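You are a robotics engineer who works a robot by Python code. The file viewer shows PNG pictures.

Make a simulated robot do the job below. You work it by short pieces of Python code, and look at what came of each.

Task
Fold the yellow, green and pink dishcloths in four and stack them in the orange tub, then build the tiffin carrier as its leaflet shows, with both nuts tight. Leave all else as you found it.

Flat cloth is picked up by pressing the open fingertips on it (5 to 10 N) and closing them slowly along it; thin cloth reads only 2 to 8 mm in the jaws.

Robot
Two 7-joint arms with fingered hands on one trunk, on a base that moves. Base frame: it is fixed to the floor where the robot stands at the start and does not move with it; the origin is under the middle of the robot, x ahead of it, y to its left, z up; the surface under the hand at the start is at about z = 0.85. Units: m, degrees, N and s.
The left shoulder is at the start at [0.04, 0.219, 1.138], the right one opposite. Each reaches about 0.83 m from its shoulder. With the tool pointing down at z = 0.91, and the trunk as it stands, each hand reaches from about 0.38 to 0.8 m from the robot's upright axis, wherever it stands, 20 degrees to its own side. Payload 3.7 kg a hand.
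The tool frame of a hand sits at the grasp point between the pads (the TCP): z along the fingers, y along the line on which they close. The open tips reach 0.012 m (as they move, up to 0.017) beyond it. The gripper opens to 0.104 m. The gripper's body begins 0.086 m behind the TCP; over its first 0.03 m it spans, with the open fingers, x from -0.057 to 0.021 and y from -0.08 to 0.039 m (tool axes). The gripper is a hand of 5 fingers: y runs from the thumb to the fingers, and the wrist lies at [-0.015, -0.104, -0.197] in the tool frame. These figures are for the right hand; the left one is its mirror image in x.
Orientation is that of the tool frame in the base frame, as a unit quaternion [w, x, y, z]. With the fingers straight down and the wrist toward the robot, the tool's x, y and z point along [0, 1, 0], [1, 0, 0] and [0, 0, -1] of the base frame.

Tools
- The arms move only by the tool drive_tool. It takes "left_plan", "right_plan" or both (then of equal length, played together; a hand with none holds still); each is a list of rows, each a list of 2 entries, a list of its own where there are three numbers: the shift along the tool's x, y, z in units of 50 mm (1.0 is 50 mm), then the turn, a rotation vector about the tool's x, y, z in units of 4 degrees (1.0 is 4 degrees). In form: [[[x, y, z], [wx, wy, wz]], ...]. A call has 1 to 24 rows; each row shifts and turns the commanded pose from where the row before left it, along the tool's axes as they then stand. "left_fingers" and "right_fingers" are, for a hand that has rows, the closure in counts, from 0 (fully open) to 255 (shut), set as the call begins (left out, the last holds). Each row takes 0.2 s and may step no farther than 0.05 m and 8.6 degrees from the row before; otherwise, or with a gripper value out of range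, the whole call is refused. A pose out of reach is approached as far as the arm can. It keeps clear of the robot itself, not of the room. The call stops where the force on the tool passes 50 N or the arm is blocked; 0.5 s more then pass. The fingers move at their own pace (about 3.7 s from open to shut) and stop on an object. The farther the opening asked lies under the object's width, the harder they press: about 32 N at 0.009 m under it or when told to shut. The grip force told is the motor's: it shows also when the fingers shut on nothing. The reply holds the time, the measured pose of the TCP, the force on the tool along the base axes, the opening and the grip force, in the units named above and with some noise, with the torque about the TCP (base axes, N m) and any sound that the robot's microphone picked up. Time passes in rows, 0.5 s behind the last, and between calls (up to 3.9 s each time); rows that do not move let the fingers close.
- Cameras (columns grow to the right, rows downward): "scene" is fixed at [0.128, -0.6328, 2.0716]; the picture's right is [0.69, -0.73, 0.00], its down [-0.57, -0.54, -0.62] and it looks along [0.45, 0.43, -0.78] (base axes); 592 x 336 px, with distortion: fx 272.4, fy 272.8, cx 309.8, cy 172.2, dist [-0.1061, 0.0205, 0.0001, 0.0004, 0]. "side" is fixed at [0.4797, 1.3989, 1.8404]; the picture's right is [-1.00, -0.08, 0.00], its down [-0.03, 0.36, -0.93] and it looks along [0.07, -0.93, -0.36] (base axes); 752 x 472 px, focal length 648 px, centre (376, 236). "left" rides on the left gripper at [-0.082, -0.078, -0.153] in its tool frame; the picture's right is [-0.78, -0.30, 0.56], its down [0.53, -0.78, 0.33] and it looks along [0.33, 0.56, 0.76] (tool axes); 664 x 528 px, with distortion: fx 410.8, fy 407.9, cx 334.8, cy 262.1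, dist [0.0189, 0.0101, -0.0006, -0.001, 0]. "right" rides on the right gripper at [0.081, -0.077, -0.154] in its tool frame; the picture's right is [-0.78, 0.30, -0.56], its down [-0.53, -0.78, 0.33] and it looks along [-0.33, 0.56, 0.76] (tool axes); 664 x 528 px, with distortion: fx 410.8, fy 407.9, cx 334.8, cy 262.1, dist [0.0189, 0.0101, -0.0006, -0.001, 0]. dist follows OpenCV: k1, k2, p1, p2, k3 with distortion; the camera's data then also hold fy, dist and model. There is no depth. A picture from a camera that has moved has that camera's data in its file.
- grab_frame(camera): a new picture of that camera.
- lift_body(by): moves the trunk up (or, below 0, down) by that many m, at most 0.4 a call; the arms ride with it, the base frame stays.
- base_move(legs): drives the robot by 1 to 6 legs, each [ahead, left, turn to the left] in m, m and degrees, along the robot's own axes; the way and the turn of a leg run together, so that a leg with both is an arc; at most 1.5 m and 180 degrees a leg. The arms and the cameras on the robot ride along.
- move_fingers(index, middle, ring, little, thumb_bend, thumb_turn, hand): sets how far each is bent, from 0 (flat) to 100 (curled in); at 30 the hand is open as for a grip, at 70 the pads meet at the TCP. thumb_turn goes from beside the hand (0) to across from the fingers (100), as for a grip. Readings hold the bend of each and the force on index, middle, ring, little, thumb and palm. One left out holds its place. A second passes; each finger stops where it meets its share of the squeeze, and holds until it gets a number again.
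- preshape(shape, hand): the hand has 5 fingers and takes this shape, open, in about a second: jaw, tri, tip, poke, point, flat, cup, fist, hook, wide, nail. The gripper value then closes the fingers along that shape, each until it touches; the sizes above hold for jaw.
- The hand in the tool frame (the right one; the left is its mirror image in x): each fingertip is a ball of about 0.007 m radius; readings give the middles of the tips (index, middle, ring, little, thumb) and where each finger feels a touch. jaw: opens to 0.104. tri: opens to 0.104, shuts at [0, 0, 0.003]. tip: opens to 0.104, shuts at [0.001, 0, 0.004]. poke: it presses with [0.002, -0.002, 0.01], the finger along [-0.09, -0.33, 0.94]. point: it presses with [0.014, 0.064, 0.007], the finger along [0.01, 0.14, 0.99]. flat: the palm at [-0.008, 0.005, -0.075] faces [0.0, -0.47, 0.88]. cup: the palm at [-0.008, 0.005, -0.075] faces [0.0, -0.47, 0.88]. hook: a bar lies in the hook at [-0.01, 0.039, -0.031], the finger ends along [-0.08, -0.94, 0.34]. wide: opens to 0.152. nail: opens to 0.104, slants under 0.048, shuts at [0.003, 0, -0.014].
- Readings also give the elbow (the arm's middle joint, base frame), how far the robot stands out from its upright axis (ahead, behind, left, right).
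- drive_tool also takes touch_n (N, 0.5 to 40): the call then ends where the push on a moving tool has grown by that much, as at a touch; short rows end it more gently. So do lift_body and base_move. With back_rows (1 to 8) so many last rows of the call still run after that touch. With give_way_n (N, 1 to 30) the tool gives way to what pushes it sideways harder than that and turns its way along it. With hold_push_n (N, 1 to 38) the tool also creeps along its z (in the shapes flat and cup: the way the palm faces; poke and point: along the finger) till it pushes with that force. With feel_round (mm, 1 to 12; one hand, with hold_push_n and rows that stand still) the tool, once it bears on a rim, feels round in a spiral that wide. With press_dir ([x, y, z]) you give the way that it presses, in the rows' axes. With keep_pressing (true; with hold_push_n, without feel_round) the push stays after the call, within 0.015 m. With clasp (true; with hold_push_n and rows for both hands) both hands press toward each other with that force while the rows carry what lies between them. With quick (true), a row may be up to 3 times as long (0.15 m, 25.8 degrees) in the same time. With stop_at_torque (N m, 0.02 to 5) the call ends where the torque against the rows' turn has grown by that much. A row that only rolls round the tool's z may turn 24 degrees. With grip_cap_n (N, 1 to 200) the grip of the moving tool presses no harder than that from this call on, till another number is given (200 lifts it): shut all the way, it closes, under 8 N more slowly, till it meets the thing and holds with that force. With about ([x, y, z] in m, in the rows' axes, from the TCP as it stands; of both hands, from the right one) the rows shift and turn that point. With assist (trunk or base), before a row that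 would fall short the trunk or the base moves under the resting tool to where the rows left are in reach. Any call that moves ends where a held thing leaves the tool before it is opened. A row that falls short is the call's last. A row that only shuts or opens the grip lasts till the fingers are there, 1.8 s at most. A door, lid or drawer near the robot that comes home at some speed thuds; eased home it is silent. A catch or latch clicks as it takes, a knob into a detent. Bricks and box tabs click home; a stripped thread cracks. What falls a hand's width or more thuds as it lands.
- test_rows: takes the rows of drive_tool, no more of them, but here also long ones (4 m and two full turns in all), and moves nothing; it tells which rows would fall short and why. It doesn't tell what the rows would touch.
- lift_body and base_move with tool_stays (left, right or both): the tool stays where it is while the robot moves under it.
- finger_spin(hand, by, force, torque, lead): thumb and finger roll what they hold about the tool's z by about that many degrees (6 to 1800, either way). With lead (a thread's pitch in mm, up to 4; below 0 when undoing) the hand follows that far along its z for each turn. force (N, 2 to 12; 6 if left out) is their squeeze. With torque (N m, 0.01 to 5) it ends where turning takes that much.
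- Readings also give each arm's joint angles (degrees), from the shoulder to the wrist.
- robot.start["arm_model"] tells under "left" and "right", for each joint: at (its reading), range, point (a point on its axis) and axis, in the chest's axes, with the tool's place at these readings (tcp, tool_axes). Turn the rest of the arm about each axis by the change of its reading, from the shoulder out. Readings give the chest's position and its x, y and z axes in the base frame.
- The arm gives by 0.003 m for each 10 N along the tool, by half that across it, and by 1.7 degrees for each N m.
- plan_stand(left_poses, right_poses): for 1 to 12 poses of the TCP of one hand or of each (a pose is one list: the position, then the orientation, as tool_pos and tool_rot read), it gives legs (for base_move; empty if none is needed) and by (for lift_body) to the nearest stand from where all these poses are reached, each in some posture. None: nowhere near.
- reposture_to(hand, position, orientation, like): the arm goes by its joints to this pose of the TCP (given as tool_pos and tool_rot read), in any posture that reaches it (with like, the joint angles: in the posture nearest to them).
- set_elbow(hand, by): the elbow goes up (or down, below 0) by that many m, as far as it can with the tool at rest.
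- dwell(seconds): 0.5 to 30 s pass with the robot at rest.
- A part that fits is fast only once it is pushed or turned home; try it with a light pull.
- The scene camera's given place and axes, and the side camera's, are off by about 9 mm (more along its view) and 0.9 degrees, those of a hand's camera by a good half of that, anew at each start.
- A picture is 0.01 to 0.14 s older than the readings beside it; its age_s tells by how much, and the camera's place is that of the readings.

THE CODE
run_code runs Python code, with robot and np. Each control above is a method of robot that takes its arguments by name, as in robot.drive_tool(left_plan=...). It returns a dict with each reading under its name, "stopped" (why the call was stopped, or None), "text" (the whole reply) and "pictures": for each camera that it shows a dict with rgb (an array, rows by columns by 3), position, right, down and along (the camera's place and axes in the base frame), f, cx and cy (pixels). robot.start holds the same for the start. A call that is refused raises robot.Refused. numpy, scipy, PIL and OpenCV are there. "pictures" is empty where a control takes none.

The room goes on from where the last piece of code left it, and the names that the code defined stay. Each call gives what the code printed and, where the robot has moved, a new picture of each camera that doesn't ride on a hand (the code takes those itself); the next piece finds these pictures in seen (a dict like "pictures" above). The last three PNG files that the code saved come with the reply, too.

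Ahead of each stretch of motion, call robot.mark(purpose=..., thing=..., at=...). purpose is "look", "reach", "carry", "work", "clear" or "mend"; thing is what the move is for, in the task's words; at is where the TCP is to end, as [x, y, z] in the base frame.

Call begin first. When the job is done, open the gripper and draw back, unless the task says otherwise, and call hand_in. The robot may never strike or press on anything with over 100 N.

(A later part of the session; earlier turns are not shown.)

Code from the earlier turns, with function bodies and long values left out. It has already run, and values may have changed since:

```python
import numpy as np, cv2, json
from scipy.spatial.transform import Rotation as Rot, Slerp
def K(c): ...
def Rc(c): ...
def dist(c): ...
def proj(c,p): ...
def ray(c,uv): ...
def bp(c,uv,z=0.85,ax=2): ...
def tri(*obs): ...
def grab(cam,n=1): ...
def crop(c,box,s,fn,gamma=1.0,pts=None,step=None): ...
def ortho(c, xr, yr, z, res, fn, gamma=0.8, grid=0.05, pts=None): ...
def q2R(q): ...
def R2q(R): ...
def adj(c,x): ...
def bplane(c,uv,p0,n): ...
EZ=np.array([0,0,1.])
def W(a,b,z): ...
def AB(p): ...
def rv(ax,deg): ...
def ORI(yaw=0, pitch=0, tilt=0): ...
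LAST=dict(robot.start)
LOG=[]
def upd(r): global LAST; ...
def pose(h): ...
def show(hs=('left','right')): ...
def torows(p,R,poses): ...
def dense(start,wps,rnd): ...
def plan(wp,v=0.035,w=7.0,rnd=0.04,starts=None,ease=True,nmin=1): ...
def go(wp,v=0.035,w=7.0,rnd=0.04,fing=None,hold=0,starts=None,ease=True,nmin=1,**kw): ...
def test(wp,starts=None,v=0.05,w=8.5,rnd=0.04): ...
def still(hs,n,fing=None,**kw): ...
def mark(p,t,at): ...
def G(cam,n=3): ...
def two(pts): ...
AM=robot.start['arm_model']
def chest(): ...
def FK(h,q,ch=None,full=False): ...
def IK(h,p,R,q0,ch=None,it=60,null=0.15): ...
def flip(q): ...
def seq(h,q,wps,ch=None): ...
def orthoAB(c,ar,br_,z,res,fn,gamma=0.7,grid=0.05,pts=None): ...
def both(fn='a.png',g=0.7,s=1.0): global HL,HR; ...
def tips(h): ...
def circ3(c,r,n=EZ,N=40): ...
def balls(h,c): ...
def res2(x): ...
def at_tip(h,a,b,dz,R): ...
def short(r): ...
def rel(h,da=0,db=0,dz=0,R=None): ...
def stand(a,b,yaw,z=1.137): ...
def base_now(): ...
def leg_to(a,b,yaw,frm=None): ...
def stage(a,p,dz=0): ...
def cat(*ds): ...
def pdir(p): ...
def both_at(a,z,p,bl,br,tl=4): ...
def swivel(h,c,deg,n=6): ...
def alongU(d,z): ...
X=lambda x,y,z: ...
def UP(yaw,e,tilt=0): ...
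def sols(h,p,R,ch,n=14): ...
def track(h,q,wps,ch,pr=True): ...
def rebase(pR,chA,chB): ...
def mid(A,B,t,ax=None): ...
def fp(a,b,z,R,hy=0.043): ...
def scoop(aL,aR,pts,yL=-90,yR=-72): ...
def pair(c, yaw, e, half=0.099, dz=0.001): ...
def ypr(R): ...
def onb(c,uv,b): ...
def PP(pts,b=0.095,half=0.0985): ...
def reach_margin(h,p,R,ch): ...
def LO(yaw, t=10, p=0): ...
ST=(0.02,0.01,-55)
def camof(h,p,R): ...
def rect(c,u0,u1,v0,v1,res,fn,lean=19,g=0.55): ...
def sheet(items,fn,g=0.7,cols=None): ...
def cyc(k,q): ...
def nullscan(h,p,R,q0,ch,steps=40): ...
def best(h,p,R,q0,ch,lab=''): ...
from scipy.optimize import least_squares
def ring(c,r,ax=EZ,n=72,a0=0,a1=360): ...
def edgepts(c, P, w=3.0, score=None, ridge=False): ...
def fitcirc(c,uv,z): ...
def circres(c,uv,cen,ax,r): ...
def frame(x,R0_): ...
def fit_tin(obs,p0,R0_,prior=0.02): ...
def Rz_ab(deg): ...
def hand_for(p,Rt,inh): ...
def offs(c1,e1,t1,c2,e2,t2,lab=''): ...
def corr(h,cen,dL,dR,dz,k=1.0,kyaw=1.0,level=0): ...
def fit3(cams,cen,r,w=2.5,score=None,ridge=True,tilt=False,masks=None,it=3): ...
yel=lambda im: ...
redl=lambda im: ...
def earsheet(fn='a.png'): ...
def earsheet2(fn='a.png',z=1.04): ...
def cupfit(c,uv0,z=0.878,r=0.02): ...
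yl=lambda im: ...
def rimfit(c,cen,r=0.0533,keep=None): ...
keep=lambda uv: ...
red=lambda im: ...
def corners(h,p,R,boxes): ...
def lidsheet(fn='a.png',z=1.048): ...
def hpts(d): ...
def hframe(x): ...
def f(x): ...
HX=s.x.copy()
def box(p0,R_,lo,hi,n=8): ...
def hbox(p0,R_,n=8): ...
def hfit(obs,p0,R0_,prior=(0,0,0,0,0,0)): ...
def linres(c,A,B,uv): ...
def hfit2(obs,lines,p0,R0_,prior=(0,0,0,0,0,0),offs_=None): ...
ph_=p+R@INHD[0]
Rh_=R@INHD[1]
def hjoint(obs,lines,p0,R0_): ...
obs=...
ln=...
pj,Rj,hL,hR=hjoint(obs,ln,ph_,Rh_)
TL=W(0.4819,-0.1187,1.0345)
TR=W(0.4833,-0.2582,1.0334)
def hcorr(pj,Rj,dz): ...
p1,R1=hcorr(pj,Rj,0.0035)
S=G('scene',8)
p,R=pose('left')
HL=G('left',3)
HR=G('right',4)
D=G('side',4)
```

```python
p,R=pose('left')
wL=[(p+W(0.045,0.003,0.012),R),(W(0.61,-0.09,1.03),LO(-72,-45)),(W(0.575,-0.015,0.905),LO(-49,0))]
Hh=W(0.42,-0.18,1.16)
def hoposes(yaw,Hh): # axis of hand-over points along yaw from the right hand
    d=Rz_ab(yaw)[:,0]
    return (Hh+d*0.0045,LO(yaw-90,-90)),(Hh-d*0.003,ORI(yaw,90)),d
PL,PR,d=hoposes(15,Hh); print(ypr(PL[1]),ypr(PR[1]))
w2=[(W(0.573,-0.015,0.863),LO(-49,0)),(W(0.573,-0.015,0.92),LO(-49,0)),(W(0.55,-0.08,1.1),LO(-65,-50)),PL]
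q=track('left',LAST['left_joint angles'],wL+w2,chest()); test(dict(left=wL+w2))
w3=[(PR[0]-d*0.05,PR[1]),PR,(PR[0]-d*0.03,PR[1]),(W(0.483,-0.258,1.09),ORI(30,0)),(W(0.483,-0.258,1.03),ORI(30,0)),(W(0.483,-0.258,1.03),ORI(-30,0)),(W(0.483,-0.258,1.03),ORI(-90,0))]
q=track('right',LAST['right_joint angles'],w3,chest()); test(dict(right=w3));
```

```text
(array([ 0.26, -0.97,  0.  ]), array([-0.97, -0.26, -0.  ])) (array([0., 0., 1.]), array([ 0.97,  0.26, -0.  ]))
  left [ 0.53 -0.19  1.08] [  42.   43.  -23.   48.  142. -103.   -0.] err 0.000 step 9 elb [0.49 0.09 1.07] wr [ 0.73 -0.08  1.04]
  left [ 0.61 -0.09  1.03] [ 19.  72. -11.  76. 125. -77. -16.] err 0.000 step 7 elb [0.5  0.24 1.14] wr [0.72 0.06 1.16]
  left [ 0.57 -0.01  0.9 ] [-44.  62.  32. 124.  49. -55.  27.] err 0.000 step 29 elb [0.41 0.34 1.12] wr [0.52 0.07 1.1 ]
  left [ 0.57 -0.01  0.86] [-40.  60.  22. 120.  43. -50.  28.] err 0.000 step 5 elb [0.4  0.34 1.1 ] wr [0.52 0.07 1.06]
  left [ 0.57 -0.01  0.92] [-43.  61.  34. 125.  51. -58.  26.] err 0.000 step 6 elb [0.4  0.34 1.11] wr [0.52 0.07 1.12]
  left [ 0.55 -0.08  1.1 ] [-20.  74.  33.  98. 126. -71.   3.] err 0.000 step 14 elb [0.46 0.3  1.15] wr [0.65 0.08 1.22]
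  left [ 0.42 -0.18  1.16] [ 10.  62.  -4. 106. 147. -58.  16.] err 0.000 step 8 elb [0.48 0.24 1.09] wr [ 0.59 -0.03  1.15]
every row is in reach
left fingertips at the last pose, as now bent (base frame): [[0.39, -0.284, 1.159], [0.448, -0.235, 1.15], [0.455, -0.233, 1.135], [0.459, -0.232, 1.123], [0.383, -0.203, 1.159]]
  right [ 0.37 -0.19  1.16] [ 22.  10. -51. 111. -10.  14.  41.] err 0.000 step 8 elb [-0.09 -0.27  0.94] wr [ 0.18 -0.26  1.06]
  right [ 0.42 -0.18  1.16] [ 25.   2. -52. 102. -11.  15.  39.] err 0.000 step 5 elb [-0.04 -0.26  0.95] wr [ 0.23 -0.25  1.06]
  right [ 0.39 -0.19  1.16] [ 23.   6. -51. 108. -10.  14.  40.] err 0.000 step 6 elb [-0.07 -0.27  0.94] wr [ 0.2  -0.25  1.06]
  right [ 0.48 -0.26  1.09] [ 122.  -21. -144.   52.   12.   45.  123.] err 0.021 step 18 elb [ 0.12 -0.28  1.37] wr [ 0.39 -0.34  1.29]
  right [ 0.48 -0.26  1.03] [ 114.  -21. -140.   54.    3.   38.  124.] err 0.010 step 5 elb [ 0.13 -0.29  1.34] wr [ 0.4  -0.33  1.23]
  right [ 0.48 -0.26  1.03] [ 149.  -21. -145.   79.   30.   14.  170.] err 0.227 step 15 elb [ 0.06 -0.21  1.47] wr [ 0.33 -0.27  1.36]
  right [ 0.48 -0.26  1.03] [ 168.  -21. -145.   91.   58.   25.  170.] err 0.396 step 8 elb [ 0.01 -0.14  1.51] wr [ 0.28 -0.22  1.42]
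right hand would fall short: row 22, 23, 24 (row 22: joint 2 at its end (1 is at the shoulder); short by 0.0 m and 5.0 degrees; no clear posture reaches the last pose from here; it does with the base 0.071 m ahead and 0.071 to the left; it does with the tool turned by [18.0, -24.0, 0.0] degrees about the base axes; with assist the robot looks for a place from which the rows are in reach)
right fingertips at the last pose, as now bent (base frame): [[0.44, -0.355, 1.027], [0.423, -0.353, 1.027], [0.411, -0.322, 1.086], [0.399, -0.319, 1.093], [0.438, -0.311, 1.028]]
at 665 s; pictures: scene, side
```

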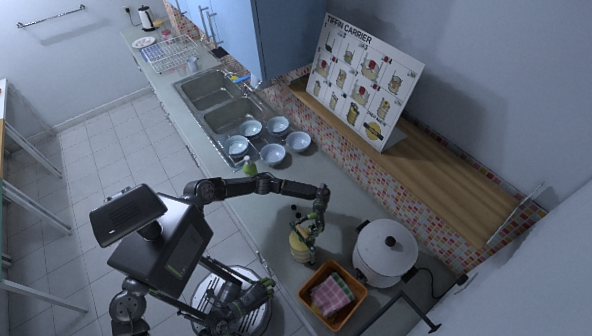

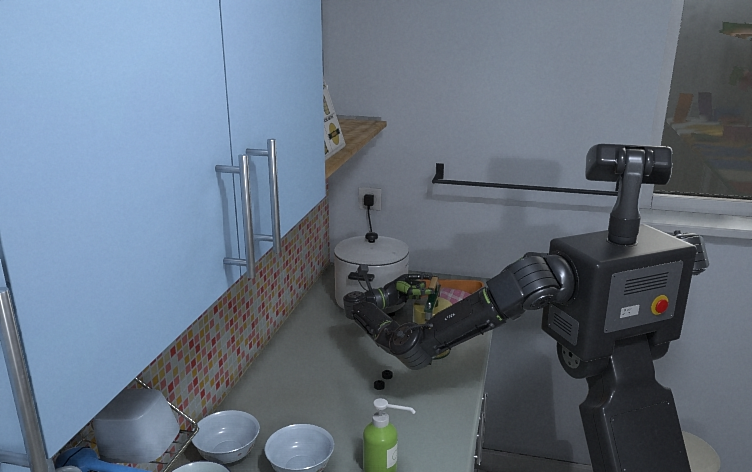

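```python
print(ST)
for i,x in enumerate(LOG):
    if i and 'robot x, y, heading' in x and 'robot x, y, heading' in LOG[i-1] and x['robot x, y, heading']!=LOG[i-1]['robot x, y, heading']: print(i,x['clock'],x['robot x, y, heading'],AB(np.r_[x['robot x, y, heading'][:2],0]))
print(AM['right']['range'])
```

```text
(0.02, 0.01, -55)
28 85.1 [-0.1289, 0.0604, -9.6] [-0.137   0.0388  0.    ]
48 127.6 [-0.1289, 0.0603, -9.6] [-0.137   0.0387  0.    ]
49 132.6 [-0.1289, 0.0604, -9.6] [-0.137   0.0388  0.    ]
68 185.1 [-0.1288, 0.0604, -9.6] [-0.1369  0.0388  0.    ]
69 185.9 [-0.1289, 0.0604, -9.6] [-0.137   0.0388  0.    ]
73 197.6 [-0.0384, -0.0602, -72.1] [-0.0282 -0.0656  0.    ]
74 205.5 [-0.0384, -0.0602, -72.0] [-0.0282 -0.0656  0.    ]
76 213.4 [-0.0384, -0.0601, -72.0] [-0.0282 -0.0655  0.    ]
78 224.5 [-0.128, 0.0638, -11.1] [-0.1366  0.0423  0.    ]
79 230.9 [-0.128, 0.0637, -11.1] [-0.1366  0.0422  0.    ]
92 265.4 [-0.128, 0.0638, -11.1] [-0.1366  0.0423  0.    ]
93 269.6 [-0.128, 0.0637, -11.1] [-0.1366  0.0422  0.    ]
105 306.1 [-0.1044, 0.0471, -79.3] [-0.1106  0.0296  0.    ]
110 325.3 [-0.1293, 0.0612, -10.2] [-0.1375  0.0395  0.    ]
133 452.4 [0.0235, 0.0111, -63.8] [0.0214 0.0148 0.    ]
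[[-66.0, 170.0], [-23.0, 147.0], [-147.0, 147.0], [2.0, 144.0], [-164.0, 164.0], [-115.0, 115.0], [-172.0, 172.0]]
at 665 s; pictures: none, as the robot has not moved
```

```python
rng=np.random.default_rng(0)
def bestany(h,p,R,ch,lab='',seeds=([90,40,-100,90,50,-70,60],[30,40,-40,90,20,-30,30],[40,50,-40,70,140,-80,0],[60,50,-70,100,0,0,0],[90,60,-100,70,120,-40,-50]),elb=None):
    out=[]
    for s in seeds: out+=nullscan(h,p,R,np.array(s,float),ch,steps=25)
    if elb: out=[o for o in out if elb(o[1])]
    if not out: print(lab,'no'); return
    b=max(out,key=lambda x:x[2]); print(lab,np.round(b[0]),'elb',np.round(b[1],2),'margin %.0f'%b[2]); return b[0]
for yaw in (-10,-25):
    ch=stand(0.021,0.015,yaw,1.229); print('--- base yaw',yaw)
    for y in (60,30,0,-30): bestany('right',W(0.483,-0.258,1.035),ORI(y),ch,'R on right rod yaw %d'%y)
    for y in (80,45,10): bestany('right',W(0.482,-0.119,1.035),ORI(y),ch,'R on left rod yaw %d'%y)
    for y in (10,-30,-60): bestany('left',W(0.482,-0.119,1.035),ORI(y),ch,'L on left rod yaw %d'%y)
    bestany('left',W(0.573,-0.015,0.863),ORI(-49),ch,'L pick')
    bestany('right',W(0.585,0.034,0.863),ORI(41),ch,'R pick')
```

```text
--- base yaw -10
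R on right rod yaw 60 [ 92.  54. -92.  93. 112. -58. -37.] elb [ 0.18 -0.48  1.24] margin 51
R on right rod yaw 30 [ 105.   56. -109.  106.   89.  -45.   12.] elb [ 0.16 -0.49  1.27] margin 38
R on right rod yaw 0 [ 111.   52. -116.  114.   65.  -55.   63.] elb [ 0.18 -0.47  1.3 ] margin 30
R on right rod yaw -30 [ 111.   43. -115.  114.   61.  -75.   97.] elb [ 0.21 -0.44  1.31] margin 30
R on left rod yaw 80 [ 88.  35. -86.  90. 111. -63. -40.] elb [ 0.26 -0.42  1.22] margin 52
R on left rod yaw 45 [ 105.   38. -109.  106.   90.  -41.   15.] elb [ 0.24 -0.43  1.29] margin 38
R on left rod yaw 10 [ 113.   31. -117.  114.   64.  -53.   76.] elb [ 0.25 -0.4   1.33] margin 30
L on left rod yaw 10 [ 103.    2. -103.   94.   68.  -90.  113.] elb [0.4  0.16 1.3 ] margin 25
L on left rod yaw -30 [ 91.  16. -91. 103.  56. -75.  72.] elb [0.41 0.24 1.24] margin 39
L on left rod yaw -60 [ 86.  22. -85.  99.  69. -62.  32.] elb [0.41 0.27 1.21] margin 45
L pick [ 69.  31. -90.  85.  58. -43.  24.] elb [0.38 0.33 1.13] margin 54
R pick [ 69.   2. -90.  60.  65. -43.  12.] elb [ 0.31 -0.25  1.12] margin 25
--- base yaw -25
R on right rod yaw 60 [ 88.  29. -87.  76. 113. -63. -44.] elb [ 0.16 -0.44  1.22] margin 51
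R on right rod yaw 30 [ 93.  34. -94.  91.  91. -51.   3.] elb [ 0.14 -0.46  1.24] margin 53
R on right rod yaw 0 [  99.   32. -101.  100.   68.  -57.   53.] elb [ 0.15 -0.45  1.27] margin 44
R on right rod yaw -30 [ 102.   24. -105.  100.   62.  -74.   88.] elb [ 0.18 -0.42  1.29] margin 41
R on left rod yaw 80 [ 90.  12. -90.  72. 119. -65. -52.] elb [ 0.23 -0.38  1.23] margin 35
R on left rod yaw 45 [ 91.  19. -91.  91.  89. -52.   3.] elb [ 0.2  -0.4   1.23] margin 42
R on left rod yaw 10 [ 91.  16. -91. 100.  61. -66.  56.] elb [ 0.21 -0.39  1.24] margin 39
L on left rod yaw 10 [ 114.   16. -117.  107.   76.  -85.  126.] elb [0.44 0.14 1.35] margin 30
L on left rod yaw -30 [ 84.  34. -83. 116.  52. -87.  76.] elb [0.46 0.23 1.2 ] margin 28
L on left rod yaw -60 [ 60.  34. -53. 114.  55. -85.  29.] elb [0.44 0.24 1.11] margin 30
L pick [ 24.  32. -24. 100.  37. -71.   3.] elb [0.33 0.29 0.99] margin 44
R pick no
at 665 s; pictures: none, as the robot has not moved
```

```python
chN=stand(0.021,0.015,-18,1.229); chN=(chN[0],chN[1])
qL0=bestany('left',W(0.573,-0.015,0.863),ORI(-49),chN,'L pick',elb=lambda e:e[2]>1.12)
qR0=bestany('right',W(0.483,-0.258,1.06),ORI(40),chN,'R rod')
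for yd in (40,60):
  for Hh in (W(0.42,-0.10,1.15),W(0.40,-0.04,1.10),W(0.45,-0.12,1.19)):
    PL,PR,d=hoposes(yd,Hh); print('yawd',yd,AB(Hh))
    track('left',qL0,[(W(0.573,-0.015,0.92),ORI(-49)),PL],chN)
    track('right',qR0,[(PR[0]-d*0.05,PR[1]),PR],chN)
```

```text
L pick [ 63.  43. -84.  93.  53. -46.  29.] elb [0.4  0.34 1.12] margin 51
R rod [ 98.  44. -96.  94. 102. -52. -10.] elb [ 0.15 -0.47  1.26] margin 50
yawd 40 [ 0.42 -0.1   1.15]
  left [ 0.57 -0.01  0.92] [ 68.  45. -81.  98.  58. -52.  28.] err 0.000 step 3 elb [0.4  0.34 1.14] wr [0.52 0.07 1.12]
  left [ 0.42 -0.1   1.15] [ 46.  44. -48. 104. 137. -42.  21.] err 0.000 step 10 elb [0.36 0.36 1.07] wr [0.51 0.11 1.14]
  right [ 0.38 -0.13  1.15] [ 50.  56. -85. 125.  69.  49. -17.] err 0.000 step 10 elb [ 0.05 -0.49  1.11] wr [ 0.24 -0.27  1.05]
  right [ 0.42 -0.1   1.15] [ 51.  47. -83. 119.  73.  45. -21.] err 0.000 step 5 elb [ 0.1  -0.47  1.09] wr [ 0.28 -0.24  1.05]
yawd 40 [ 0.4  -0.04  1.1 ]
  left [ 0.57 -0.01  0.92] [ 68.  45. -81.  98.  58. -52.  28.] err 0.000 step 3 elb [0.4  0.34 1.14] wr [0.52 0.07 1.12]
  left [ 0.4  -0.04  1.1 ] [ 35.  54. -46. 108. 147. -44.   5.] err 0.000 step 9 elb [0.32 0.41 1.08] wr [0.49 0.17 1.08]
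  right [ 0.36 -0.07  1.1 ] [  3.  32. -41. 123.  12.  26.  17.] err 0.000 step 18 elb [-0.03 -0.36  0.95] wr [ 0.22 -0.21  1.  ]
  right [ 0.4  -0.04  1.1 ] [  9.  24. -45. 116.  11.  23.  16.] err 0.000 step 4 elb [ 0.01 -0.33  0.94] wr [ 0.26 -0.18  1.  ]
yawd 40 [ 0.45 -0.12  1.19]
  left [ 0.57 -0.01  0.92] [ 68.  45. -81.  98.  58. -52.  28.] err 0.000 step 3 elb [0.4  0.34 1.14] wr [0.52 0.07 1.12]
  left [ 0.45 -0.12  1.19] [ 54.  39. -48.  97. 134. -45.  27.] err 0.000 step 10 elb [0.39 0.33 1.09] wr [0.54 0.09 1.18]
  right [ 0.41 -0.15  1.19] [  7.  16. -11. 123. 125. -29. -82.] err 0.000 step 19 elb [ 0.02 -0.3   0.93] wr [ 0.27 -0.29  1.09]
  right [ 0.45 -0.12  1.19] [ 13.  11. -17. 117. 120. -27. -83.] err 0.000 step 3 elb [ 0.06 -0.28  0.93] wr [ 0.31 -0.26  1.09]
yawd 60 [ 0.42 -0.1   1.15]
  left [ 0.57 -0.01  0.92] [ 68.  45. -81.  98.  58. -52.  28.] err 0.000 step 3 elb [0.4  0.34 1.14] wr [0.52 0.07 1.12]
  left [ 0.42 -0.1   1.15] [ 48.  56. -59. 122. 110.  -9.  48.] err 0.000 step 7 elb [0.35 0.41 1.11] wr [0.43 0.13 1.14]
  right [ 0.39 -0.15  1.15] [ 14.  26. -20. 109. 153. -46. -96.] err 0.000 step 13 elb [ 0.03 -0.36  0.96] wr [ 0.31 -0.32  1.05]
  right [ 0.42 -0.1   1.15] [ 17.  19. -23. 107. 146. -44. -94.] err 0.000 step 4 elb [ 0.06 -0.33  0.95] wr [ 0.33 -0.28  1.05]
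yawd 60 [ 0.4  -0.04  1.1 ]
  left [ 0.57 -0.01  0.92] [ 68.  45. -81.  98.  58. -52.  28.] err 0.000 step 3 elb [0.4  0.34 1.14] wr [0.52 0.07 1.12]
  left [ 0.4  -0.04  1.1 ] [ 21.  61. -40. 124. 140. -17.   9.] err 0.000 step 8 elb [0.28 0.45 1.08] wr [0.41 0.19 1.08]
  right [ 0.37 -0.09  1.1 ] [   5.   19.  -23.  110.  146.  -48. -102.] err 0.000 step 14 elb [ 0.01 -0.31  0.93] wr [ 0.29 -0.26  1.  ]
  right [ 0.4  -0.04  1.1 ] [   9.   12.  -27.  106.  140.  -46. -101.] err 0.000 step 4 elb [ 0.03 -0.28  0.92] wr [ 0.31 -0.22  1.  ]
yawd 60 [ 0.45 -0.12  1.19]
  left [ 0.57 -0.01  0.92] [ 68.  45. -81.  98.  58. -52.  28.] err 0.000 step 3 elb [0.4  0.34 1.14] wr [0.52 0.07 1.12]
  left [ 0.45 -0.12  1.19] [ 57.  51. -59. 116. 105. -14.  59.] err 0.000 step 8 elb [0.37 0.38 1.12] wr [0.46 0.11 1.18]
  right [ 0.42 -0.17  1.19] [ 23.  27. -20. 105. 154. -44. -90.] err 0.000 step 11 elb [ 0.07 -0.38  0.97] wr [ 0.34 -0.34  1.09]
  right [ 0.45 -0.12  1.19] [ 25.  20. -23. 103. 146. -42. -89.] err 0.000 step 4 elb [ 0.1  -0.34  0.97] wr [ 0.36 -0.3   1.09]
at 665 s; pictures: none, as the robot has not moved
```

```python
p,R=pose('left')
wL=[(p+W(0.04,0.002,0.012),R),(W(0.59,-0.14,1.065),LO(-75,-55)),(W(0.595,-0.07,1.0),LO(-49,0))]
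q=track('left',LAST['left_joint angles'],wL,chest()); t=test(dict(left=wL))
if 'every row' in t['text']:
    mark('clear','handle',wL[0][0])
    still('left',3,dict(left=35)); print(LAST['left_opening'],LAST['left_finger forces'])
    r=go(dict(left=wL[:1]),v=0.018)
    mark('reach','first nut',W(0.573,-0.015,0.863))
    r=go(dict(left=wL[1:]),v=0.03,w=7,rnd=0.04,fing=dict(left=130)); show(); print(AB(np.array(LAST['left_elbow'])))
    HL=G('left',3);HR=G('right',4)
    sheet([(HR,(175,78),38,8),(HR,(305,185),38,8)],'a.png',g=0.55,cols=2); both('b.png')
```

```text
left [ 0.53 -0.19  1.08] [  41.   44.  -23.   50.  143. -101.   -0.] err 0.000 step 8 elb [0.49 0.1  1.06] wr [ 0.72 -0.08  1.04]
  left [ 0.59 -0.14  1.06] [ 35.  64. -17.  71. 123. -85.  -8.] err 0.000 step 4 elb [0.51 0.19 1.12] wr [0.73 0.   1.17]
  left [ 0.6  -0.07  1.  ] [ -7. 119. -20. 122.  60. -26.  65.] err 0.000 step 31 elb [0.47 0.25 1.37] wr [0.54 0.02 1.2 ]
every row is in reach
left fingertips at the last pose, as now bent (base frame): [[0.597, -0.198, 0.996], [0.582, -0.157, 1.059], [0.595, -0.148, 1.066], [0.605, -0.14, 1.07], [0.555, -0.13, 0.996]]
0.0922 [0.1, 0.1, 0.0, 0.0, 0.1, 0.0]
t 671.2 stopped: None base [0.0235, 0.0111, -63.8] chest z 1.2297
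  left xyz [ 0.5759 -0.1655  0.9997] abz [ 0.5951 -0.0703  0.9997] F [0.0, 0.1, 0.6] T [0.04, 0.0, -0.03] open 0.0498 grip 0.1 ff [0.0, 0.0, 0.1, 0.0, 0.1, 0.0] 
     q [6.0, 107.0, -24.6, 122.5, 63.2, -37.7, 53.0] elbow [0.5129, 0.2001, 1.3159]
  right xyz [ 0.2012 -0.3252  1.0344] abz [ 0.2511 -0.2884  1.0344] F [0.4, 0.3, 0.0] T [-0.03, 0.04, -0.04] open 0.0287 grip 0.2 ff [0.1, 0.0, 0.0, 0.1, 0.0, 0.0] 
     q [60.5, 50.0, -77.4, 134.7, 30.3, -34.3, 42.1] elbow [-0.2781, -0.3978, 1.1259]
[0.4738 0.2804 1.3159]
at 671 s; pictures: scene, side, _x.png, a.png, b.png
```

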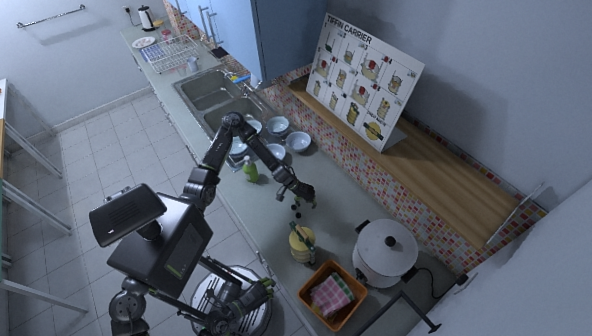

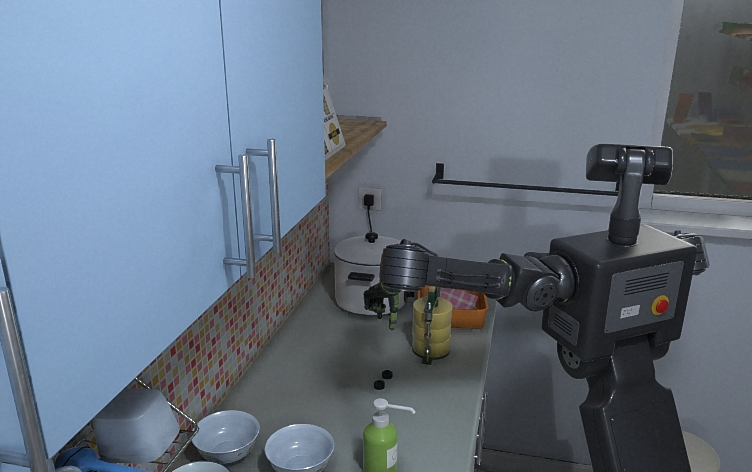

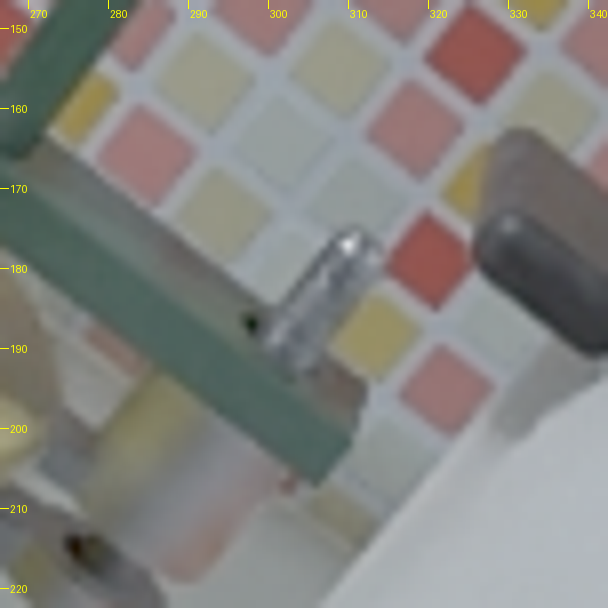

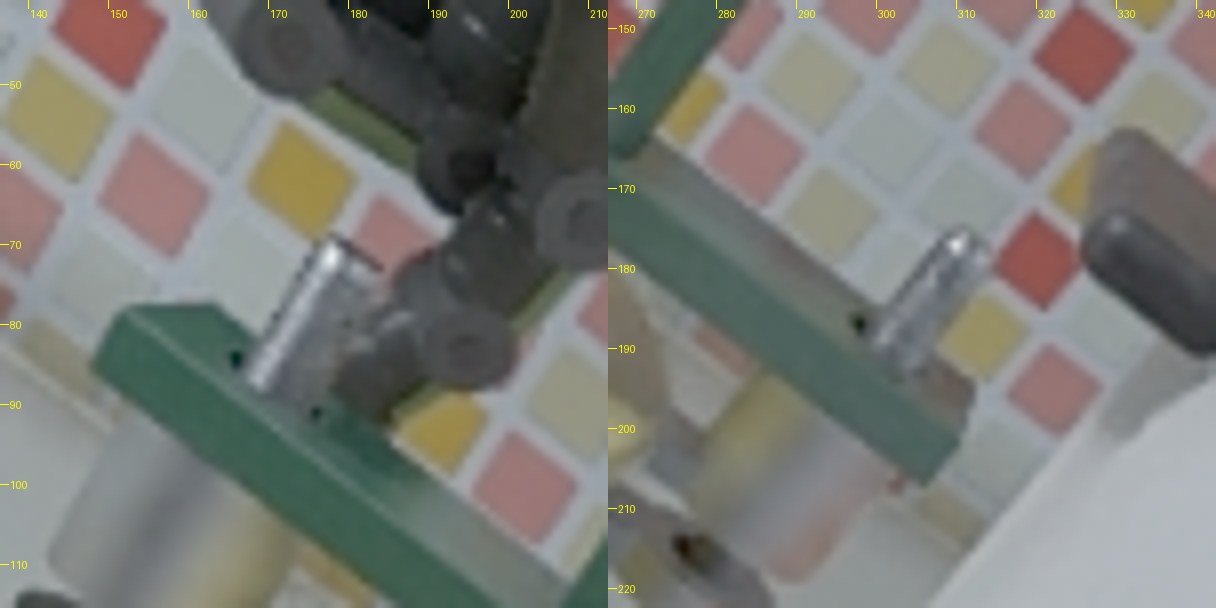

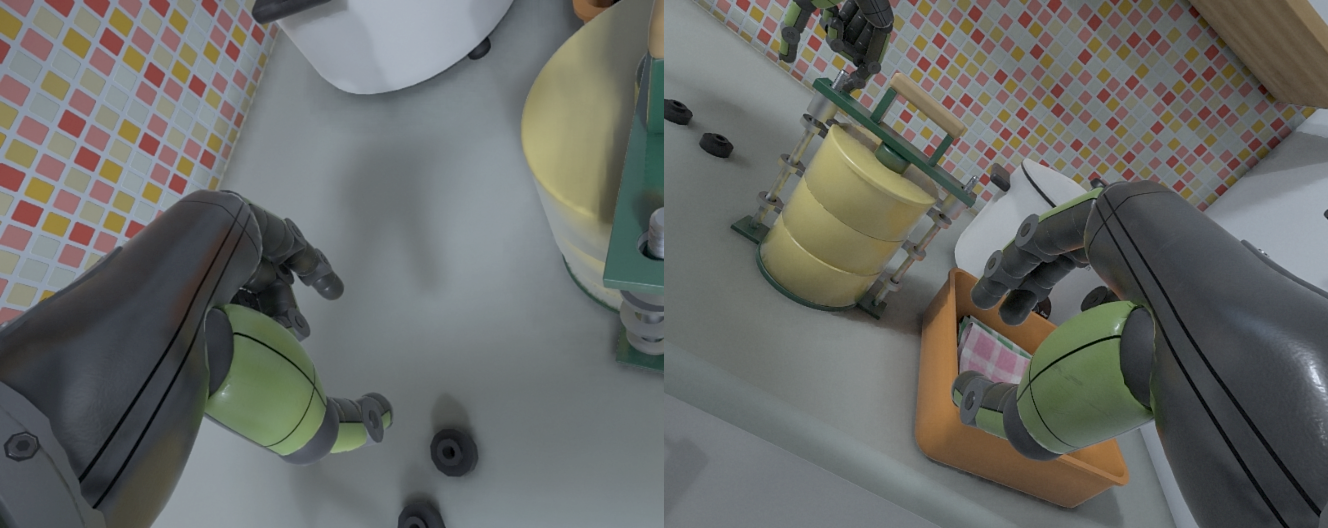

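```python
def simturn(h,q,pR,y0,y1):
    for y in np.linspace(y0,y1,13)[1:]:
        ch=stand(0.021,0.015,y,1.229)
        q,e,a=IK(h,pR[0],pR[1],q,ch,it=14,null=0.03); f=FK(h,q,ch,True)
    print('  after turn',np.round(q),'err',round(e,4),'elb',np.round(AB(f[2][3]),2)); return q
q0=np.array(LAST['left_joint angles'])
print('turn now'); q=simturn('left',q0,pose('left'),-54.5,-18); track('left',q,[(W(0.573,-0.015,0.905),ORI(-49)),(W(0.573,-0.015,0.863),ORI(-49))],chN)
print('turn after'); q=track('left',q0,[(W(0.573,-0.015,0.905),ORI(-49)),(W(0.573,-0.015,0.863),ORI(-49)),(W(0.55,0.0,0.95),ORI(-49))],chest())
q=simturn('left',q,(W(0.55,0.0,0.95),ORI(-49)),-54.5,-18)
PL,PR,d=hoposes(41,W(0.395,-0.09,1.13)); track('left',q,[PL],chN)
HL=G('left',4); sheet([(HL,(455,452),35,10)],'a.png',g=0.45)
```

```text
turn now
  after turn [-64. 145.  51.  92.  85. -30.  39.] err 0.0677 elb [0.41 0.3  1.34]
  left [ 0.57 -0.01  0.9 ] [-64. 145.  36.  98.  52. -17.  71.] err 0.096 step 12 elb [0.41 0.3  1.33] wr [0.53 0.1  1.15]
  left [ 0.57 -0.01  0.86] [-64. 145.  33.  97.  33. -16.  89.] err 0.157 step 10 elb [0.41 0.3  1.33] wr [0.54 0.11 1.15]
turn after
  left [ 0.57 -0.01  0.9 ] [ 14. 104. -52. 124.  31. -28.  74.] err 0.000 step 12 elb [0.47 0.3  1.29] wr [0.52 0.07 1.1 ]
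  left [ 0.57 -0.01  0.86] [ 14.  97. -57. 120.  22. -28.  78.] err 0.000 step 4 elb [0.48 0.29 1.25] wr [0.52 0.07 1.06]
  left [ 0.55 -0.    0.95] [ 16. 115. -54. 132.  32. -26.  79.] err 0.000 step 6 elb [0.45 0.3  1.35] wr [0.49 0.09 1.15]
  after turn [ 42.  37. -40. 107.  48. -77.  14.] err 0.0 elb [0.36 0.33 1.05]
  left [ 0.4  -0.09  1.13] [ 23.  24. -16. 110. 105. -63.  38.] err 0.000 step 7 elb [0.29 0.29 0.97] wr [0.48 0.12 1.12]
at 671 s; pictures: _x.png, a.png
```

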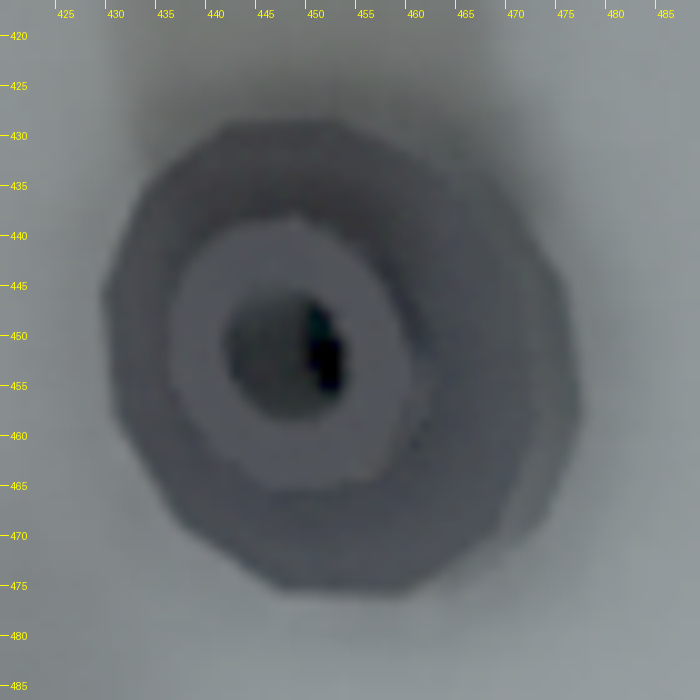

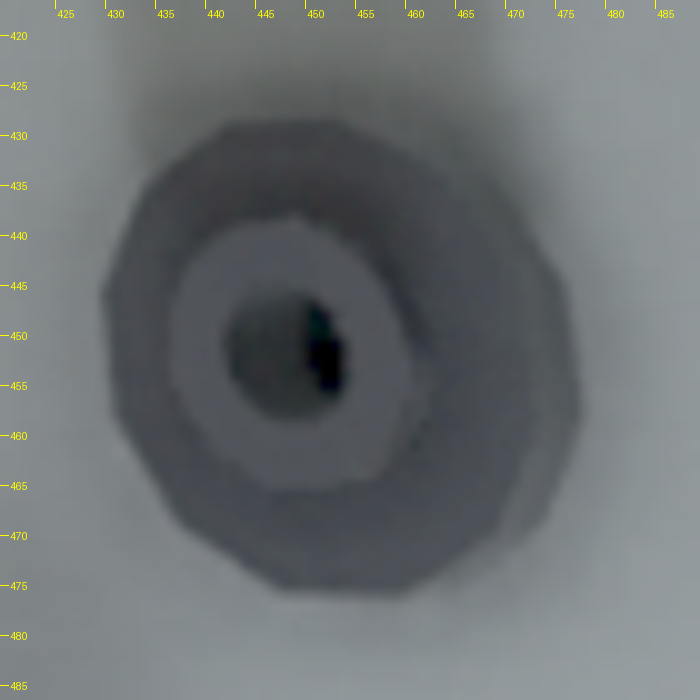

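```python
NOZ=[W(0.44,0.335,1.015),W(0.512,0.336,1.02)]
def armclear(h,q,ch):
    pts=FK(h,q,ch,True)[2]; P=np.r_[np.linspace(pts[1],pts[3],12),np.linspace(pts[3],pts[5],12)]
    return min(np.linalg.norm(P-n,axis=1).min() for n in NOZ)
def simturn(h,q,pR,y0,y1):
    cl=9
    for y in np.linspace(y0,y1,13)[1:]:
        ch=stand(0.021,0.015,y,1.229)
        q,e,a=IK(h,pR[0],pR[1],q,ch,it=14,null=0.03); f=FK(h,q,ch,True); cl=min(cl,armclear(h,q,ch))
    print('  after turn',np.round(q),'err',round(e,4),'elb',np.round(AB(f[2][3]),2),'least axis distance to pump %.3f'%cl); return q
A=W(0.585,0.034,0.905)
q=track('left',q0,[(A,ORI(-49))],chest()); simturn('left',q,(A,ORI(-49)),-54.5,-18)
for tgt in (W(0.585,0.034,0.92),W(0.575,-0.015,0.92)):
    o=nullscan('left',tgt,ORI(-49),np.array([90,105,-110,125,40,-60,60.]),chest())
    qq=min(o,key=lambda x:abs(x[0][0]-92))[0]; print(np.round(qq),AB(FK('left',qq,chest(),True)[2][3]))
    print(np.round([AB(FK('left',q0+(qq-q0)*s)[0]) for s in np.linspace(0,1,6)],3))
    simturn('left',qq,(tgt,ORI(-49)),-54.5,-18)
```

```text
left [0.58 0.03 0.9 ] [ 24. 109. -69. 122.  27. -18.  74.] err 0.000 step 12 elb [0.45 0.31 1.31] wr [0.53 0.12 1.1 ]
  after turn [ 41.  42. -44.  98.  52. -65.   7.] err 0.0 elb [0.35 0.35 1.06] least axis distance to pump 0.076
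[  93.  112. -116.  123.   57.  -38.   30.] [0.4051 0.371  1.2144]
[[ 0.595 -0.068  1.   ]
 [ 0.613 -0.029  0.999]
 [ 0.621  0.006  0.99 ]
 [ 0.618  0.031  0.973]
 [ 0.606  0.042  0.948]
 [ 0.585  0.034  0.92 ]]
  after turn [  86.   51. -106.   99.   67.  -38.   28.] err 0.0 elb [0.4  0.37 1.21] least axis distance to pump 0.170
[  92.  103. -116.  125.   48.  -41.   45.] [0.4435 0.3392 1.218 ]
[[ 0.595 -0.068  1.   ]
 [ 0.606 -0.037  0.992]
 [ 0.608 -0.015  0.977]
 [ 0.602 -0.004  0.959]
 [ 0.59  -0.005  0.939]
 [ 0.575 -0.015  0.92 ]]
  after turn [  85.   44. -104.   98.   62.  -41.   37.] err 0.0 elb [0.42 0.34 1.2 ] least axis distance to pump 0.180
at 671 s; pictures: none, as the robot has not moved
```

```python
px=np.array([(429.5,446),(434,435),(442,428.6),(453,428.3),(431,458),(437.5,469),(447,475.5)])
c_,rr,sd=fitcirc(HL,px,0.861); print(AB(c_),rr,sd); cB=bp(HL,(447.8,451.8),0.865)[0]; print(AB(cB))
P=AB(bp(HL,px,0.861)-cB); print(np.round(np.degrees(np.arctan2(P[:,1],P[:,0]))%30,1))
```

```text
[ 0.5822 -0.023   0.861 ] 0.014912931849783264 7.031949483415664e-05
[ 0.5827 -0.0228  0.865 ]
[7.1 4.8 5.6 5.5 7.2 7.9 6.1]
at 671 s; pictures: none, as the robot has not moved
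```

```python
def quat(R):
    x=Rot.from_matrix(R).as_quat(); return [float(x[3]),float(x[0]),float(x[1]),float(x[2])]
tgt=W(0.579,-0.02,0.915); Rn=ORI(-39)
o=nullscan('left',tgt,Rn,np.array([90,105,-110,125,40,-60,60.]),chest()); qq=min(o,key=lambda x:abs(x[0][0]-92))[0]; print(np.round(qq))
r=upd(robot.reposture_to(hand='left',position=[float(x) for x in tgt],orientation=quat(Rn),like=[float(x) for x in qq]))
show('left'); print(AB(np.array(LAST['left_elbow'])))
simturn('left',np.array(LAST['left_joint angles']),pose('left'),-54.5,-18)
both('b.png'); HLn1=HL
```

```text
[  94.  100. -119.  126.   39.  -47.   63.]
t 674.6 stopped: None base [0.0235, 0.0111, -63.8] chest z 1.2299
  left xyz [ 0.5679 -0.1134  0.9151] abz [ 0.5788 -0.0201  0.9151] F [-0.1, -0.3, 0.3] T [0.08, 0.0, -0.01] open 0.0498 grip 0.0 ff [0.0, 0.1, 0.1, 0.0, 0.1, 0.0] 
     q [89.4, 100.1, -115.1, 126.1, 39.4, -46.9, 63.2] elbow [0.5008, 0.2469, 1.2219]
[0.4543 0.3246 1.2219]
  after turn [  84.   42. -103.   98.   53.  -47.   52.] err 0.0 elb [0.42 0.32 1.2 ] least axis distance to pump 0.177
at 675 s; pictures: scene, side, b.png
```

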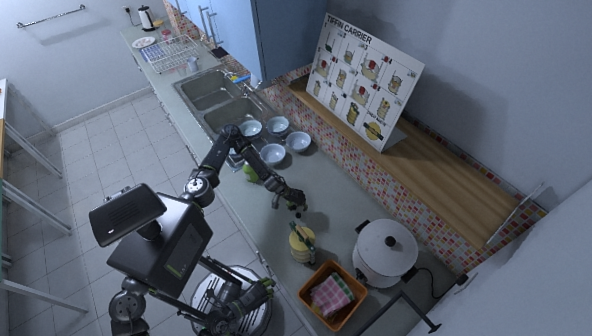

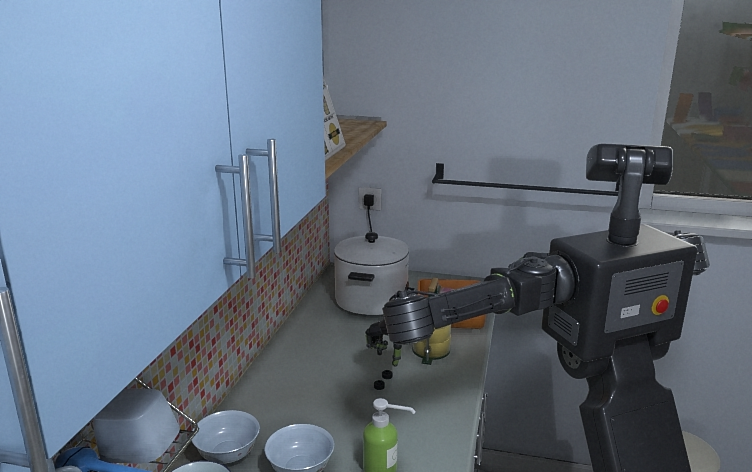

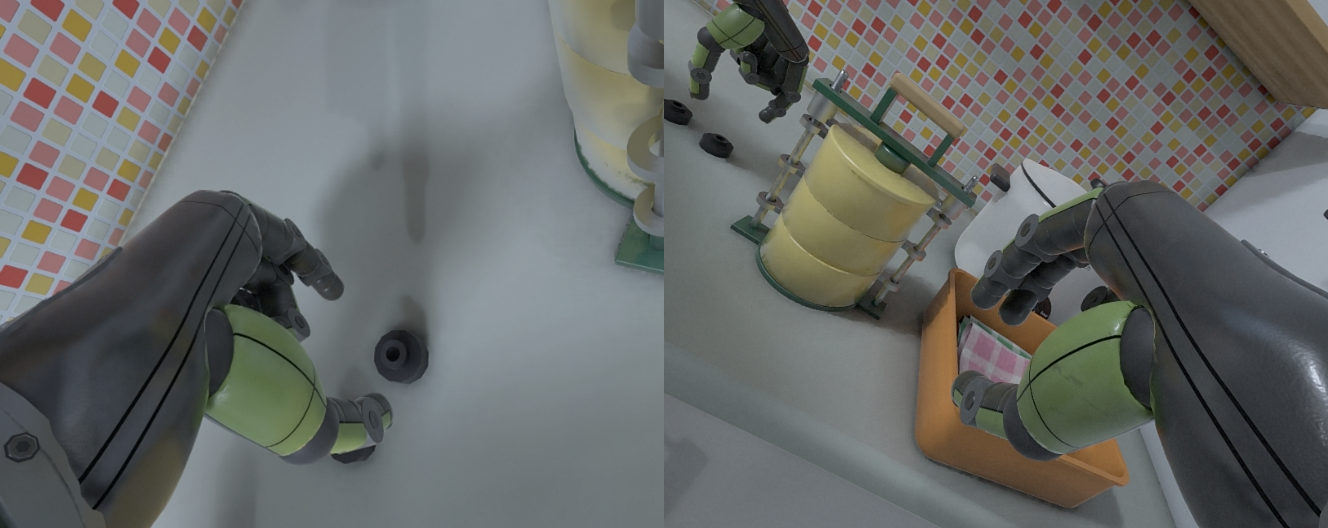

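```python
HL=G('left',6); sheet([(HL,(401,356),36,12)],'a.png',g=0.42)
```

```text
at 675 s; pictures: _x.png, a.png
```

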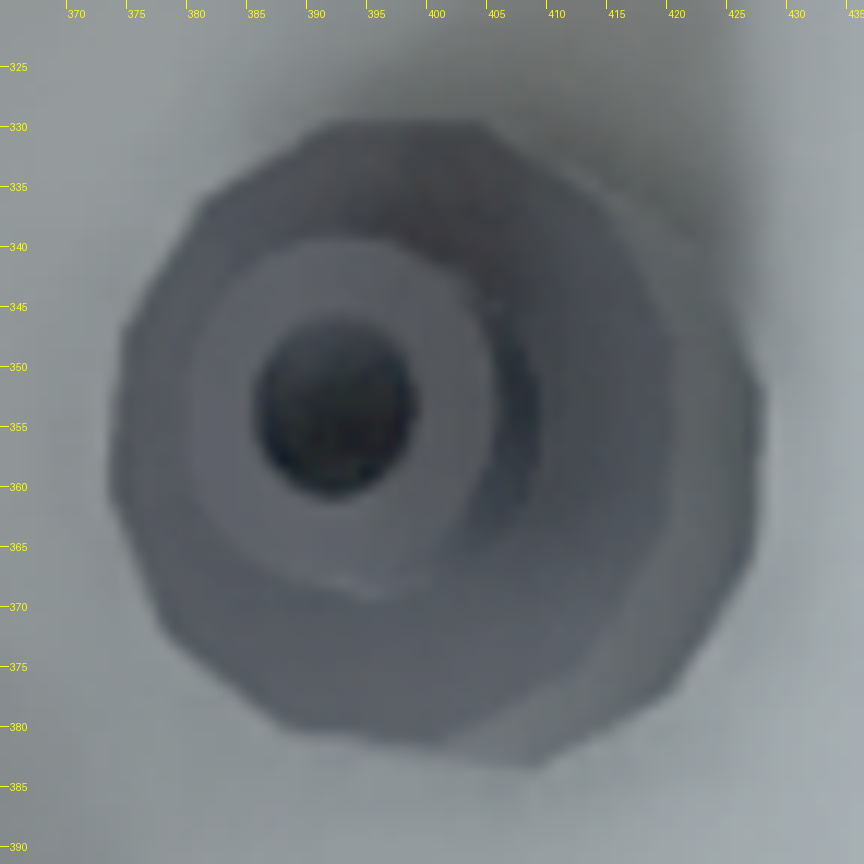

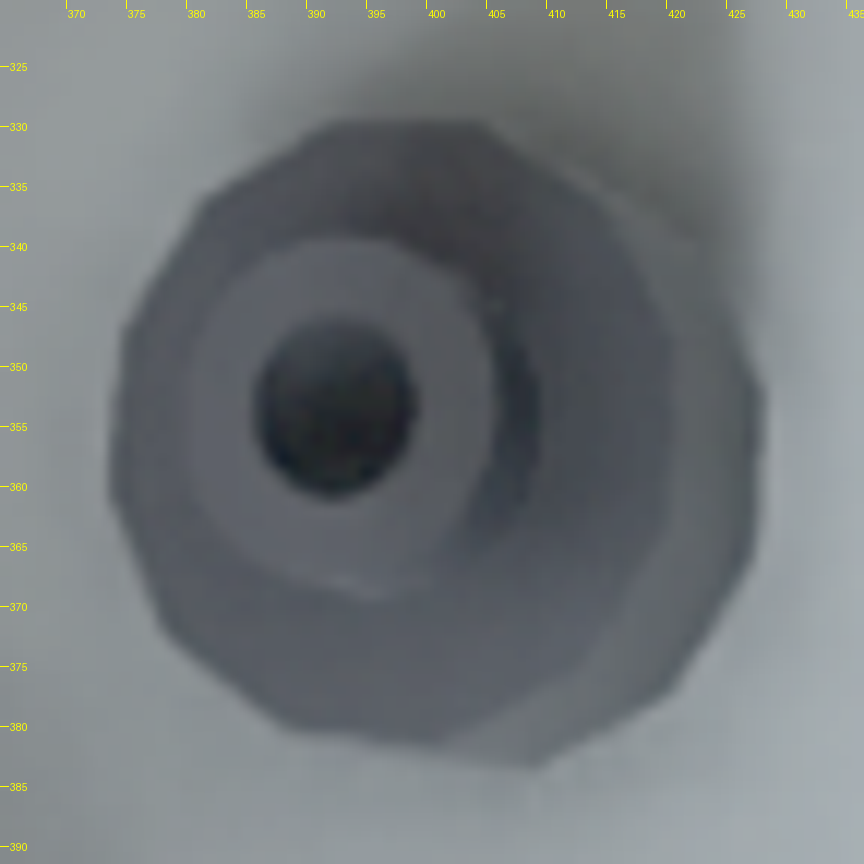

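```python
top=np.array([(373.5,360.5),(374.7,347.3),(381.3,336),(392,329.3),(404.5,329.5),(415,337),(420.7,349),(420,363),(412.8,375),(401,381.5),(388.5,380.3),(378.3,372.5)])
bot=np.array([(428.3,352),(427.5,366),(420.8,377),(409.3,383.7)])
for z in (0.859,0.861,0.863):
    c_,rr,sd=fitcirc(HL,top,z); P=AB(bp(HL,top,z)-c_); print(AB(c_),round(rr,5),sd,np.round(np.degrees(np.arctan2(P[:,1],P[:,0]))%30,1).mean())
    for zb in np.arange(z-0.014,z-0.005,0.0005):
        e=np.linalg.norm(bp(HL,bot,zb)[:,:2]-c_[:2],axis=1).mean()-rr
        if e<0: continue
        last=zb
    zs=np.arange(z-0.016,z+0.01,0.0001)
    zb=zs[np.argmin([abs(np.linalg.norm(bp(HL,bot,q)[:,:2]-c_[:2],axis=1).mean()-rr) for q in zs[:120]])]
    zc=zs[np.argmin([np.linalg.norm(bp(HL,(392.3,353.4),q)[0,:2]-c_[:2]) for q in zs])]
    print('   thickness',round(z-zb,4),'collar',round(zc-z,4),'bore r',fitcirc(HL,np.array([(385.4,354),(392.5,345.7),(399.3,353),(392,361.3)]),zc)[1],'collar r',fitcirc(HL,np.array([(380.2,354),(393,339),(405.8,353),(392,368.5)]),zc)[1])
print(tri((HL,(392.3,353.4)),(HR,(51,140)))[1], AB(tri((HL,(392.3,353.4)),(HR,(51,140)))[0]))
```

```text
[ 0.5803 -0.0218  0.859 ] 0.01495 6.700169443764005e-05 6.925000000000001
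   thickness 0.011 collar 0.0051 bore r 0.0042991921972952 collar r 0.008014391218842704
[ 0.5792 -0.0219  0.861 ] 0.01481 6.637801869302034e-05 6.925000000000001
   thickness 0.0109 collar 0.0051 bore r 0.0042582054908490265 collar r 0.007937985219248512
[ 0.5782 -0.0221  0.863 ] 0.01467 6.575434358433429e-05 6.925000000000001
   thickness 0.0107 collar 0.005 bore r 0.004219268143347536 collar r 0.007865399534605437
[0.0048 0.0048] [ 0.5821 -0.0171  0.8552]
at 675 s; pictures: none, as the robot has not moved
```

```python
Rn=ORI(-38)
r=go(dict(left=[(W(0.579,-0.022,0.885),Rn),(W(0.579,-0.022,0.857),Rn)]),v=0.005,rnd=0.005,fing=dict(left=150),touch_n=2.5); show('left'); print([AB(x) for x in tips('left')],LAST.get('left_touch'))
HL=G('left',3); crop(HL,(290,270,420,430),6,'a.png',0.5);
```

```text
STOP stopped in row 13 (left hand): the force on the tool changed by as much as was asked; the commanded pose now lies on the row's line, as far along as the tool got
t 677.7 stopped: stopped in row 13 (left hand): the force on the tool changed by as much as was asked; the commanded pose now lies on the row's line, as far along as the tool got base [0.0235, 0.0111, -63.8] chest z 1.2298
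  left xyz [ 0.5681 -0.1157  0.8643] abz [ 0.5793 -0.0224  0.8643] F [-0.3, 0.3, 1.3] T [-0.05, -0.02, -0.04] open 0.0431 grip 0.1 ff [0.6, 0.0, 0.0, 0.0, 0.6, 0.0] 
     q [84.9, 94.2, -122.1, 121.4, 24.5, -41.3, 79.0] elbow [0.516, 0.22, 1.2199]
[array([ 0.6011, -0.04  ,  0.86  ]), array([ 0.5808, -0.0118,  0.9118]), array([0.5881, 0.0025, 0.9208]), array([0.5954, 0.0121, 0.9262]), array([ 0.5557, -0.0041,  0.8604])] [[-0.0029, 0.0314, 0.0126], None, None, None, [-0.0051, -0.0332, 0.0129]]
at 678 s; pictures: scene, side, a.png
```

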